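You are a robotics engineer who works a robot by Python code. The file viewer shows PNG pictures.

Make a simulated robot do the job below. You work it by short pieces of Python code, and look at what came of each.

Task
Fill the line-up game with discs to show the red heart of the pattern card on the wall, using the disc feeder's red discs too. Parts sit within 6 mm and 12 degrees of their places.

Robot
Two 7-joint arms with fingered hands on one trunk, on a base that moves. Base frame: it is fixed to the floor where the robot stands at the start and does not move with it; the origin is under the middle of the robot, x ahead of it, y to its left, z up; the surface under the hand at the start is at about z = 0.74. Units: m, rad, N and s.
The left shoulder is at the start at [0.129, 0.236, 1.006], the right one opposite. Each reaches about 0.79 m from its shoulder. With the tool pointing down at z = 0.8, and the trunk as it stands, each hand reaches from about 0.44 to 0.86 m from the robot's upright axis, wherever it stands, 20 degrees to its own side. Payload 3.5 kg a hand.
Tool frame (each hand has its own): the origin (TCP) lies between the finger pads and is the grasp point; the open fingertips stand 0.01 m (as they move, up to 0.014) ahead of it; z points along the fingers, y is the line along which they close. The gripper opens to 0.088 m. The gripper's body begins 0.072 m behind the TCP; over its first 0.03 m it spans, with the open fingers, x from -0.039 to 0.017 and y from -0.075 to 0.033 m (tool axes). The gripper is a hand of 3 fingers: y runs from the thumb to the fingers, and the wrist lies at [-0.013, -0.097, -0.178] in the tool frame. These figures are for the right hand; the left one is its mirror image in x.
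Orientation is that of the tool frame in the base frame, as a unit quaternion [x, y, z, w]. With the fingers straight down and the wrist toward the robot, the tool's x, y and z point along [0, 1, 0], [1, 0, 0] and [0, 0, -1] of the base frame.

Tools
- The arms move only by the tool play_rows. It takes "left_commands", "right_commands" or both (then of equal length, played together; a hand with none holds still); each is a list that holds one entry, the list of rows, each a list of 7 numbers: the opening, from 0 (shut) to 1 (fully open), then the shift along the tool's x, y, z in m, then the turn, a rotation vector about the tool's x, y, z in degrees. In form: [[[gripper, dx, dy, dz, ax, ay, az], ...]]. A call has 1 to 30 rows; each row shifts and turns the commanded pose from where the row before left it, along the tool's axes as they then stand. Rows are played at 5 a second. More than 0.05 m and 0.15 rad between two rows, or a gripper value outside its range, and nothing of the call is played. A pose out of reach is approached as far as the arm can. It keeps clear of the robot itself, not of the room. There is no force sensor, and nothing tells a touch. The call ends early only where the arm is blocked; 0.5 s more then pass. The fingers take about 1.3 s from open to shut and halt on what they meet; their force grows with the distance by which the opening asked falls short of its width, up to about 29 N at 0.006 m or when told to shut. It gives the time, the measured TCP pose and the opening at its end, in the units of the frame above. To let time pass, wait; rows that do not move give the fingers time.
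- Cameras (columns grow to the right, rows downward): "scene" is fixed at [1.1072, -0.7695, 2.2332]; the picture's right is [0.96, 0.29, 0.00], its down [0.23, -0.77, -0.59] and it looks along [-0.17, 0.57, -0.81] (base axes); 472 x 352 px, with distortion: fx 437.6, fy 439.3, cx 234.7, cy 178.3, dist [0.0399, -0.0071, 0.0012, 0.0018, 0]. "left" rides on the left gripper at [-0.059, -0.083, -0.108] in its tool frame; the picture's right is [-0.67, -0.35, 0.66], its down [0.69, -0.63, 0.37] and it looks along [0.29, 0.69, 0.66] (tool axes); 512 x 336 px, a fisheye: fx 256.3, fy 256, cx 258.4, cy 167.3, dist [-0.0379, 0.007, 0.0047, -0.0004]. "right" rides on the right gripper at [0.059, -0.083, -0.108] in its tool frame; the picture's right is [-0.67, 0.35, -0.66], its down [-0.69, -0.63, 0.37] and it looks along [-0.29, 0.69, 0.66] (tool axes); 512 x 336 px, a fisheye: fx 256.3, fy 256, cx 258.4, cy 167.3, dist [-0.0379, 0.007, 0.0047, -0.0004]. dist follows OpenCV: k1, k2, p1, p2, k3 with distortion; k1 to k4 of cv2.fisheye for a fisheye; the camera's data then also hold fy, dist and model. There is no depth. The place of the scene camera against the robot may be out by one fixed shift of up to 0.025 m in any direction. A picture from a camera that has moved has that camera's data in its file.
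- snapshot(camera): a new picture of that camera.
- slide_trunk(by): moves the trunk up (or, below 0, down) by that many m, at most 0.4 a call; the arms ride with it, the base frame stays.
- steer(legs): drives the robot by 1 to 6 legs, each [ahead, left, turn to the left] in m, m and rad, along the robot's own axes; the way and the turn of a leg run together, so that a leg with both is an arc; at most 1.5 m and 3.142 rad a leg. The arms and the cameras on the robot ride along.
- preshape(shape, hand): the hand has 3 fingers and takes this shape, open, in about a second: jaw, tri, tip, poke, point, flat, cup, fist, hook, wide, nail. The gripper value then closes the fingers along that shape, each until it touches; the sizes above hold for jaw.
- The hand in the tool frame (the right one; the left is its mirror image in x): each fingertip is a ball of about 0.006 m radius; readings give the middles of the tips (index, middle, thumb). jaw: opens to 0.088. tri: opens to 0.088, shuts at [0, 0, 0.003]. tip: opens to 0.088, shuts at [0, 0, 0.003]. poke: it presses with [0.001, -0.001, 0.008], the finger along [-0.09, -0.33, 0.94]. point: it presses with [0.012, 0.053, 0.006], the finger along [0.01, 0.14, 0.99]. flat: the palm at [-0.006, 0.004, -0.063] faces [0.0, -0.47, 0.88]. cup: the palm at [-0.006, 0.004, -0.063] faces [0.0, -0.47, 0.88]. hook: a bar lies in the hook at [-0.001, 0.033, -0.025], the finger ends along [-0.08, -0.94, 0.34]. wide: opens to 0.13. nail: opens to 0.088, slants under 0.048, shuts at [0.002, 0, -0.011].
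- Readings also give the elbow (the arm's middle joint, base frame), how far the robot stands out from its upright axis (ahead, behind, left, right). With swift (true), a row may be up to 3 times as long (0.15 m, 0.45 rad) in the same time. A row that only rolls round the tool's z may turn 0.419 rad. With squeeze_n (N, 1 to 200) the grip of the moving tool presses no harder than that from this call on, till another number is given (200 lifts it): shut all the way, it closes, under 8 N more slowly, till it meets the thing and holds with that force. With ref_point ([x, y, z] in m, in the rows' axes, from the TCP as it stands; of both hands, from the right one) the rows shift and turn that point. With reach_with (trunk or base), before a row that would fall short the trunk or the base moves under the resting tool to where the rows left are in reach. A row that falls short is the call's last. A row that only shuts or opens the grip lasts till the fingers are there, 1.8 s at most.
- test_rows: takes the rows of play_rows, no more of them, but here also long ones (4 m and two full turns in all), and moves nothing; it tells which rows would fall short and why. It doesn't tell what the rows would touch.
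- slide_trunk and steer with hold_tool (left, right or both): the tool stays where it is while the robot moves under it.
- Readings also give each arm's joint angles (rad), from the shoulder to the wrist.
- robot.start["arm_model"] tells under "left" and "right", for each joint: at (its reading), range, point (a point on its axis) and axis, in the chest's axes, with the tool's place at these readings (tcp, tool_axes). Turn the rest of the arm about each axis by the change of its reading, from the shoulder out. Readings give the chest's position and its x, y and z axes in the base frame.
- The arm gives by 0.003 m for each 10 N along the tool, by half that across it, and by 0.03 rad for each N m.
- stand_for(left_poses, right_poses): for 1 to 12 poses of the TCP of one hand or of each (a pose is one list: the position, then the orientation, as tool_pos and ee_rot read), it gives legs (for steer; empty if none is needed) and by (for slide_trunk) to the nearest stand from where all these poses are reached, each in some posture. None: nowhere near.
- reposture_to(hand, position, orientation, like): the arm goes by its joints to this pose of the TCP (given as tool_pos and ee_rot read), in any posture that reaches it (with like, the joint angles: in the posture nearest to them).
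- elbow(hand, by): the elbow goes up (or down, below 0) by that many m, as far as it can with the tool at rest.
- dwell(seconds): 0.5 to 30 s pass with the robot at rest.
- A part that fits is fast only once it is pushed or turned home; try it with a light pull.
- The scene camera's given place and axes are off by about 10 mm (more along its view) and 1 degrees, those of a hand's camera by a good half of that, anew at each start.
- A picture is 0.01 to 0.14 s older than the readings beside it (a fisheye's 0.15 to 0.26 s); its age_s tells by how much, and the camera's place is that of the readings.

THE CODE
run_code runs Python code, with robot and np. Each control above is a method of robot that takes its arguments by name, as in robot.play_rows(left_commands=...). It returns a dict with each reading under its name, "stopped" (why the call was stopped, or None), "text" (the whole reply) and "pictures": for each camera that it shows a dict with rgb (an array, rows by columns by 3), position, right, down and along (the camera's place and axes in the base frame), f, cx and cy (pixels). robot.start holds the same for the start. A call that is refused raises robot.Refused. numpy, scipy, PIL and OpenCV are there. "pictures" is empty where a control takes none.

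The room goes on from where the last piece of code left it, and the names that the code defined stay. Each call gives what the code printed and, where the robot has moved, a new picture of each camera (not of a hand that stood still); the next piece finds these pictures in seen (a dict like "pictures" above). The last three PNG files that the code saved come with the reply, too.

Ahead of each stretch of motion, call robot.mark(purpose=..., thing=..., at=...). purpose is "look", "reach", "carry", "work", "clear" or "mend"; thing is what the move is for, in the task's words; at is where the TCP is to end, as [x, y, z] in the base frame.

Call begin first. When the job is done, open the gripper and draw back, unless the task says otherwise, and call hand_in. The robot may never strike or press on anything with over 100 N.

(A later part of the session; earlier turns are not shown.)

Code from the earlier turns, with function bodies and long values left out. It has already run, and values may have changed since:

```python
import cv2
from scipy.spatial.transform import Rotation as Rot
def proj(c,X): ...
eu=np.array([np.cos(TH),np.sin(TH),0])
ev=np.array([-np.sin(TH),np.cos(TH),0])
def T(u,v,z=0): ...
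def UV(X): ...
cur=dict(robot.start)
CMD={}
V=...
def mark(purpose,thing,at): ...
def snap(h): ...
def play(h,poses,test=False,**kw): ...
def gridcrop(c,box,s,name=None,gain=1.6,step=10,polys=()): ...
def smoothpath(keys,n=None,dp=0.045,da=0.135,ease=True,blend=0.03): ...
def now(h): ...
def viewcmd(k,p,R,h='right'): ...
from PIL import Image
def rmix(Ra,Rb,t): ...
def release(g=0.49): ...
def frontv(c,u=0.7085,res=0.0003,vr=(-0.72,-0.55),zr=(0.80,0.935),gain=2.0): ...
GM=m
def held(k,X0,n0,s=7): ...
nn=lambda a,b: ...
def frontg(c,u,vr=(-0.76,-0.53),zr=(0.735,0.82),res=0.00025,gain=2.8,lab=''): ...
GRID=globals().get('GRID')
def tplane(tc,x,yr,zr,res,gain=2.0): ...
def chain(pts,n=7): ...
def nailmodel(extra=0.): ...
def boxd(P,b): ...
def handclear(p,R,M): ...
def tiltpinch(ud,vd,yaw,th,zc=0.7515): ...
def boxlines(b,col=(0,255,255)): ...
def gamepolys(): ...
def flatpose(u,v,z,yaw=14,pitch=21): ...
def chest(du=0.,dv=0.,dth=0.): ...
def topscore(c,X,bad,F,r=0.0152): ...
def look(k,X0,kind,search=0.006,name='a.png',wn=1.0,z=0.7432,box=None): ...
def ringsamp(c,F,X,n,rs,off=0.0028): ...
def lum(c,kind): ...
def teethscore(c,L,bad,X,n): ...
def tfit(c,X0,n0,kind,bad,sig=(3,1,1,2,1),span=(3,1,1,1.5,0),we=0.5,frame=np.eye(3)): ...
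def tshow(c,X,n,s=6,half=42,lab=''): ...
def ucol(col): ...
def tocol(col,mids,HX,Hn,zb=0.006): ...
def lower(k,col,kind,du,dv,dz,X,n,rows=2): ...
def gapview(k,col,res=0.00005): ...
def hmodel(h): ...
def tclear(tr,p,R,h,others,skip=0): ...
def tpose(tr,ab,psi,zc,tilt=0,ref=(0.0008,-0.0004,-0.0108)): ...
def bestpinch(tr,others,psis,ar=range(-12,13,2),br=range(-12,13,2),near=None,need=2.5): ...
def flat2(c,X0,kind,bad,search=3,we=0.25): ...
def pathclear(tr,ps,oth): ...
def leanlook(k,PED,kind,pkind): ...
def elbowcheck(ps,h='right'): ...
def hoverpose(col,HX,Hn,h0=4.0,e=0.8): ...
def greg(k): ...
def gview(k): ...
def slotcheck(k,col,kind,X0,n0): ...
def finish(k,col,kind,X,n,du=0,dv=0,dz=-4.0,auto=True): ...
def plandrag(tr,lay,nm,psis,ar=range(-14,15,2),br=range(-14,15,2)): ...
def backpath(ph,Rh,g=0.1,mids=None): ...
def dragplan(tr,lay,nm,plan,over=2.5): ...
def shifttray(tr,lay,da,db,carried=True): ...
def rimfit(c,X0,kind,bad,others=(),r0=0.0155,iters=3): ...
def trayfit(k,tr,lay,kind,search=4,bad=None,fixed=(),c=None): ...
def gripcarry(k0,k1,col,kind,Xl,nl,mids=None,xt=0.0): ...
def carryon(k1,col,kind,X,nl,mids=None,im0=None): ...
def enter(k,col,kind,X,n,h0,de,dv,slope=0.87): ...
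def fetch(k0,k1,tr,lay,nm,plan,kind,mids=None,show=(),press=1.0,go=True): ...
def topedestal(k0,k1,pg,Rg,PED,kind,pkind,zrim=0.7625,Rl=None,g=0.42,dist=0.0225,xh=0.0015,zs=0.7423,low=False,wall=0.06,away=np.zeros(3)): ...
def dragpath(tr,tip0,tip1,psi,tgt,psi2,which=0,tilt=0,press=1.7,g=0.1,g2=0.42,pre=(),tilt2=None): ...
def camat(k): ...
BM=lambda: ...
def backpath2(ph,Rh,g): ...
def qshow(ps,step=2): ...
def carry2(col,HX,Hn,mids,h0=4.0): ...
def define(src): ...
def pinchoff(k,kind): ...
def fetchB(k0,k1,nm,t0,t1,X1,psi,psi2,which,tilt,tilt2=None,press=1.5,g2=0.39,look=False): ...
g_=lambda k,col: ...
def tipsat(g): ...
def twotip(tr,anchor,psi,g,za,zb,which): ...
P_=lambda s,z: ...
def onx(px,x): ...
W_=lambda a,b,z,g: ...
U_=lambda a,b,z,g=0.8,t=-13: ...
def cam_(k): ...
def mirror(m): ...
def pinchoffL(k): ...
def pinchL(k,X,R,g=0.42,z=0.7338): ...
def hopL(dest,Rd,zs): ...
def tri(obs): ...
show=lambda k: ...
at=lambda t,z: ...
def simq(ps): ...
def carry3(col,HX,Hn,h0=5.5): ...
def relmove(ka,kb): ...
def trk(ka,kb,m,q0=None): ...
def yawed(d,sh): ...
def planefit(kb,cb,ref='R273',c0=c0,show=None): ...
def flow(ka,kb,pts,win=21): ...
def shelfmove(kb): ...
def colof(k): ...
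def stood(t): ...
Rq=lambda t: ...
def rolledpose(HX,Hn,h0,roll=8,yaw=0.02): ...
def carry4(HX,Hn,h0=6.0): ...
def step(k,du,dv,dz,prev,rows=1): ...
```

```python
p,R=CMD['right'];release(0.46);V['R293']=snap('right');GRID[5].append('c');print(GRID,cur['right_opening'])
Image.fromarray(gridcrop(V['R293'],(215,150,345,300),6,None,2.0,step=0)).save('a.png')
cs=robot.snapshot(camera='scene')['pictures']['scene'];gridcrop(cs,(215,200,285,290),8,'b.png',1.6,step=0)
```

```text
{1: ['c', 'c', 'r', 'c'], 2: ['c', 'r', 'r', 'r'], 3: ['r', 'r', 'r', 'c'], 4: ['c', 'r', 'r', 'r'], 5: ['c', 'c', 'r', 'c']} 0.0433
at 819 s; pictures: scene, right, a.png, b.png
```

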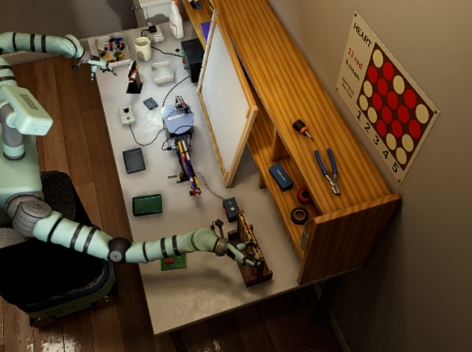

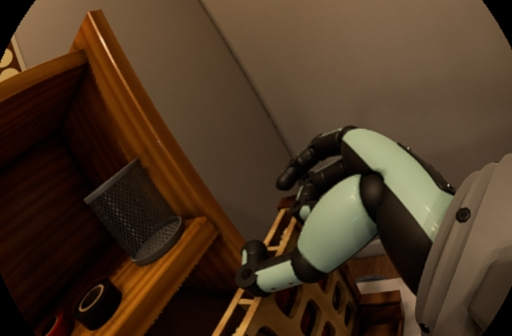

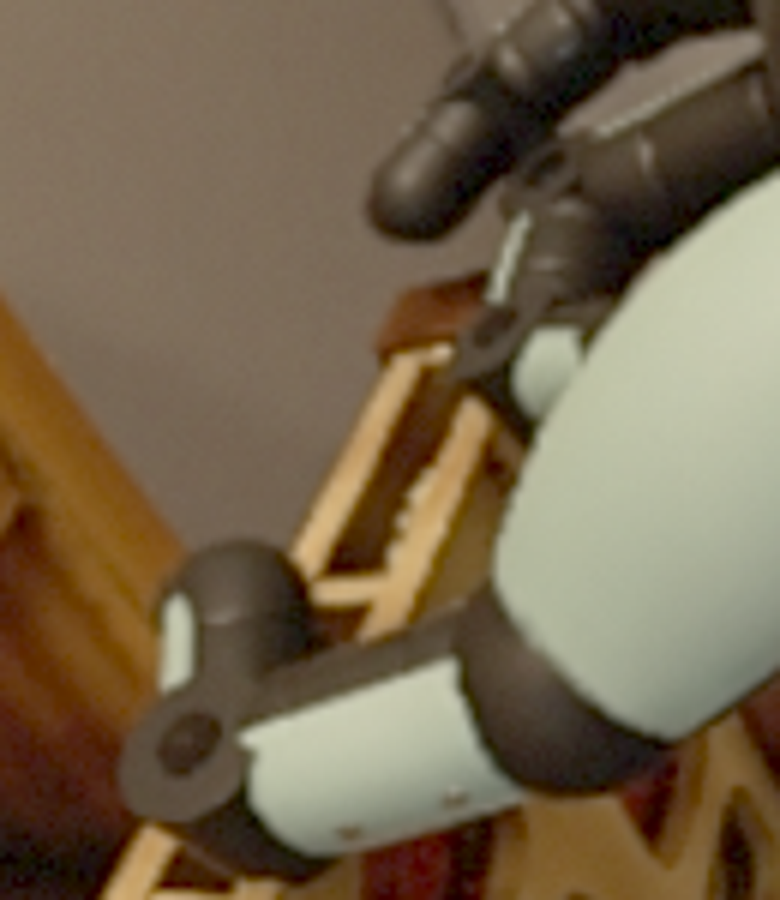

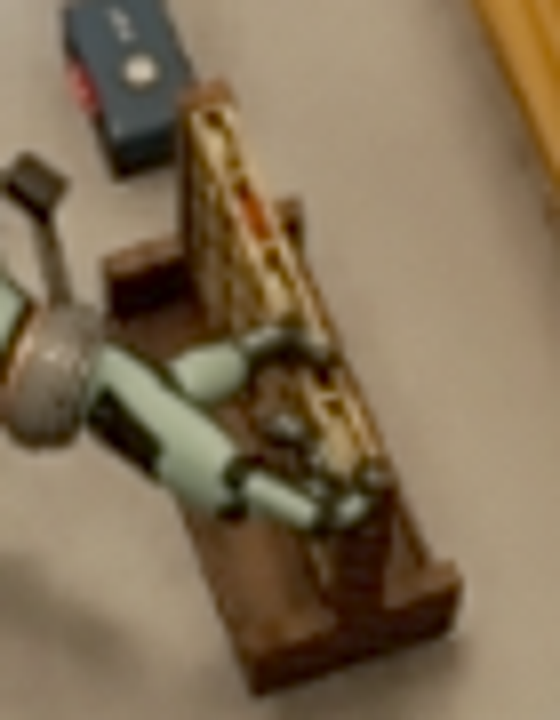

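```python
p0,R0,g0=now('right');Rf=Rot.from_rotvec(0.18*ev)*Rot.from_rotvec(np.radians(8)*eu)*R0;pf=T(0.53,-0.66,0.90)
keys=[(p0,R0,g0),(p0+T(-0.008,0,0.014),R0,g0),(p0+T(-0.06,0,0.017),rmix(R0,Rf,0.3),g0),(T(0.60,-0.69,0.93),rmix(R0,Rf,0.7),0.8),(pf,Rf,1.0)]
ps=[(p0+T(-0.002,0,0.006),R0,g0)]+smoothpath([(p0+T(-0.002,0,0.006),R0,g0)]+keys[1:],blend=0.02,dp=0.04);d=elbowcheck(ps);t=play('right',ps,test=True);print(len(ps),t[:80]);print(np.round([UV(q[0]) for q in ps],3))
c=viewcmd('R293',pf,Rf);print(np.round(proj(c,[T(0.711,v,z) for v in(-0.55,-0.74) for z in(0.79,0.925)])))
if t.startswith('every') and d>0.09:
    mark('clear','line-up game',pf);r=play('right',ps+[ps[-1]]);V['R294']=snap('right')
    Image.fromarray(frontv(camat('R294'),res=0.00025,vr=(-0.77,-0.52),zr=(0.75,0.945))).save('a.png')
```

```text
arm axis to table 0.152 at row 4 [ 0.18 -0.59  0.84] end elbow [ 0.12 -0.59  0.79] miss 0.0000 joint room 0.36
8 every row is in reach
right fingertips at the last pose, as now bent (base frame
[[ 0.731 -0.719  0.939]
 [ 0.715 -0.719  0.946]
 [ 0.678 -0.718  0.949]
 [ 0.644 -0.707  0.942]
 [ 0.61  -0.694  0.933]
 [ 0.578 -0.68   0.92 ]
 [ 0.546 -0.667  0.907]
 [ 0.53  -0.66   0.9  ]]
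[[133. 343.]
 [ 41. 278.]
 [199. 229.]
 [144. 155.]]
right cmd [ 0.53 -0.66  0.9 ] cam [ 0.7  1.5 -1.2] rd [-0.7  2.6 -1.8] deg [ 0.08 -0.04  0.04] open 0.0831 q [ 0.5   0.81  0.3   1.96  0.37 -1.53  2.56] elb [ 0.12 -0.59  0.8 ] t 825.2
at 825 s; pictures: scene, right, a.png
```

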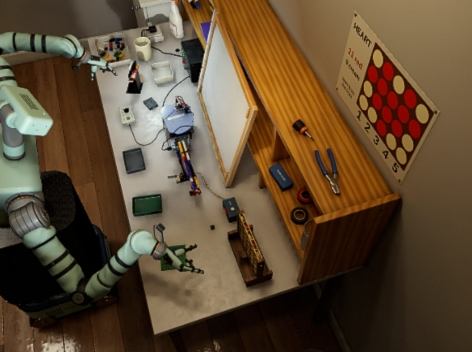

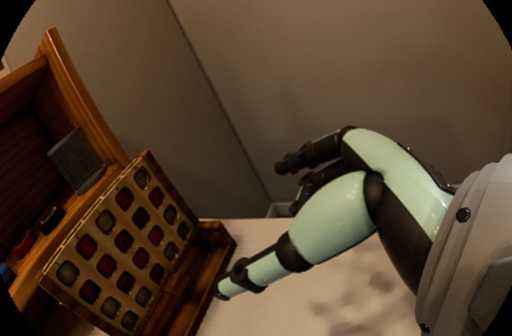

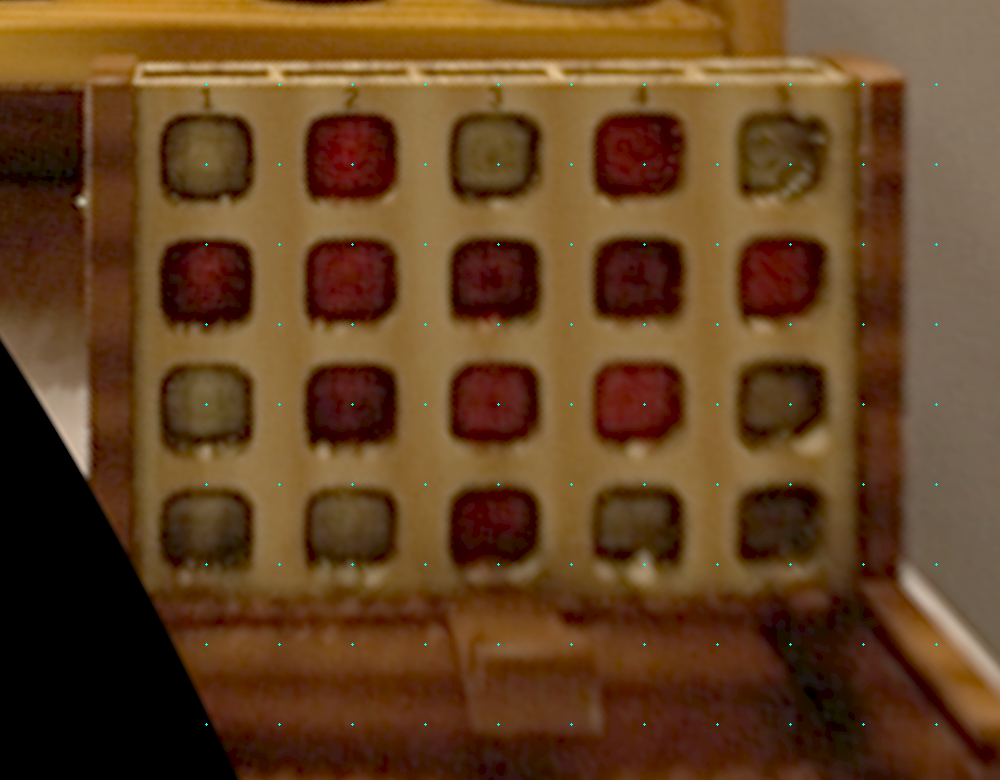

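```python
cs=robot.snapshot(camera='scene')['pictures']['scene'];s0=robot.start['pictures']['scene']
Image.fromarray(np.hstack([gridcrop(q,(85,20,300,300),3.6,None,1.3,step=0) for q in (s0,cs)])).save('a.png')
src=np.float32([[377,38],[428,111],[402,172],[358,104]]);Hh=cv2.getPerspectiveTransform(src,np.float32([[60,40],[460,40],[460,360],[60,360]]))
card=cv2.warpPerspective(cs['rgb'],Hh,(520,460),flags=cv2.INTER_CUBIC)
fv=frontv(camat('R294'),res=0.0004,vr=(-0.76,-0.53),zr=(0.76,0.944));fv=np.clip(255*(fv/255.)**(1/1.3),0,255).astype(np.uint8)
Image.fromarray(np.hstack([card,cv2.resize(fv,(575,460))])).save('b.png')
c=camat('R294')
for j in range(4):
    row=[]
    for i in range(5):
        q=proj(c,T(0.7165,GM['v0']-GM['pv']*(i-2),0.9025-0.03123*j))[0];px=cv2.getRectSubPix(c['rgb'].astype(np.float32),(5,5),tuple(map(float,q))).mean((0,1));row.append('%s %.2f'%('R' if px[1]/px[0]<0.45 else 'c',px[1]/px[0]))
    print(row)
print(cur['left_opening'],cur['right_opening'])
```

```text
['c 0.64', 'R 0.04', 'c 0.57', 'R 0.04', 'c 0.60']
['R 0.08', 'R 0.07', 'R 0.04', 'R 0.07', 'R 0.04']
['c 0.67', 'R 0.11', 'R 0.08', 'R 0.09', 'c 0.50']
['c 0.59', 'c 0.60', 'R 0.03', 'c 0.52', 'R 0.37']
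0.078 0.0831
at 827 s; pictures: a.png, b.png
```

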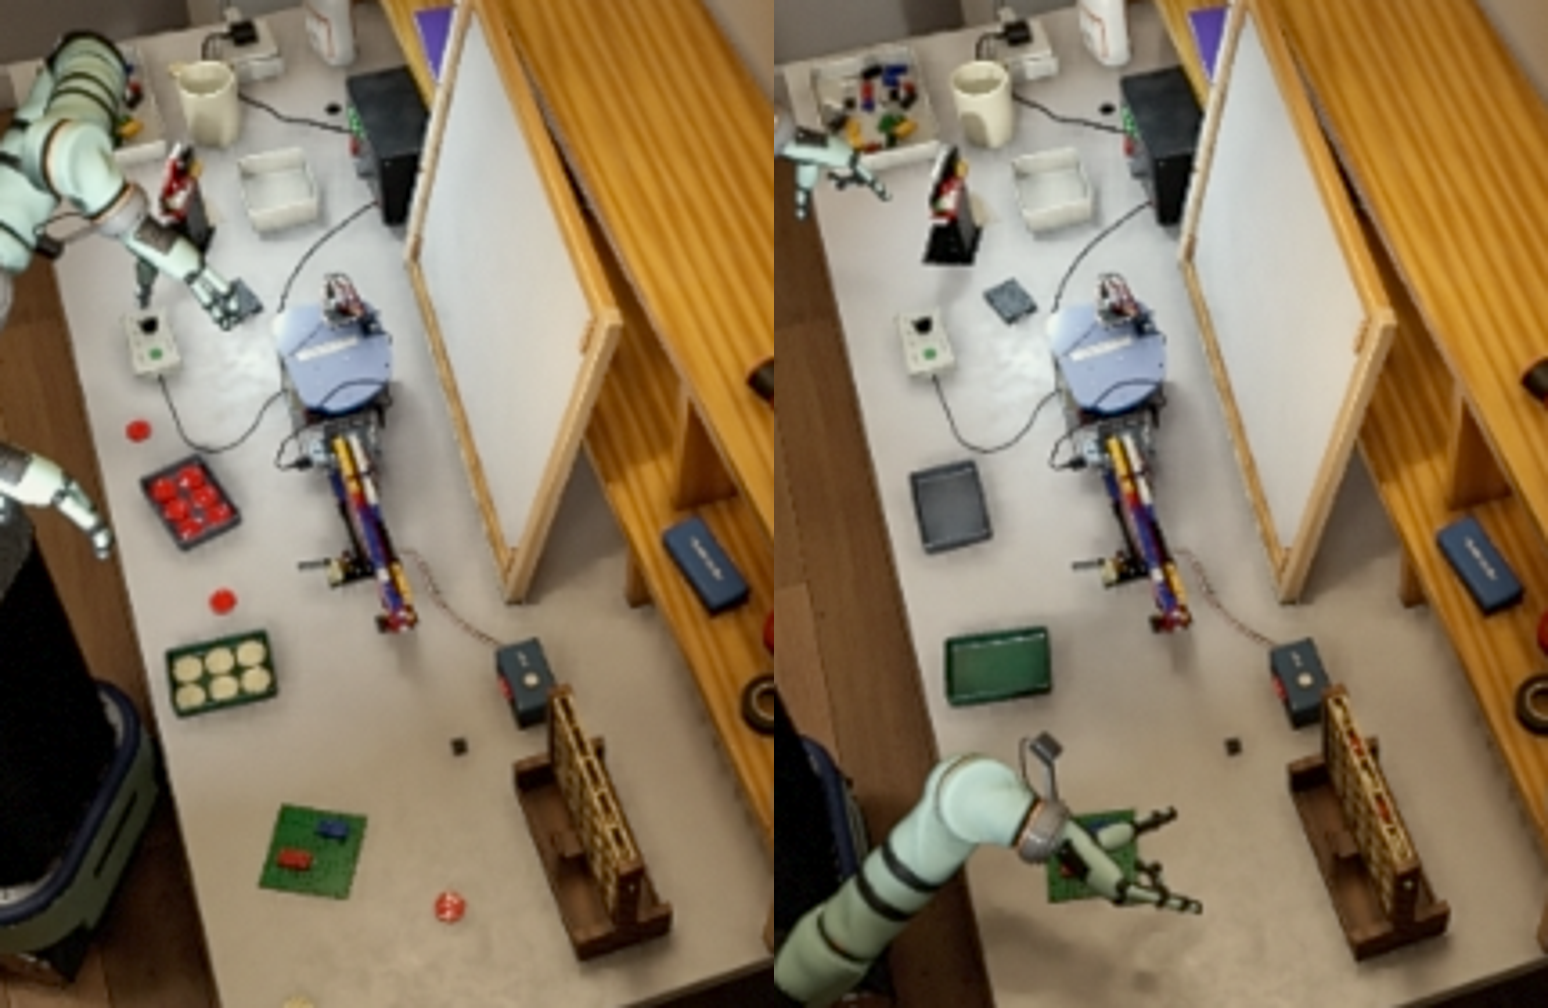

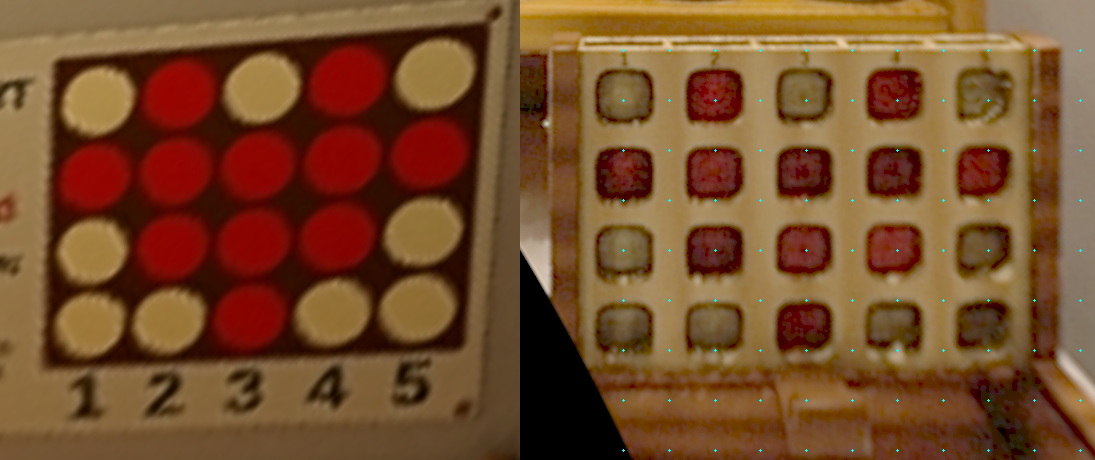

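Request:
hand_in()

```text
Handed in.
```

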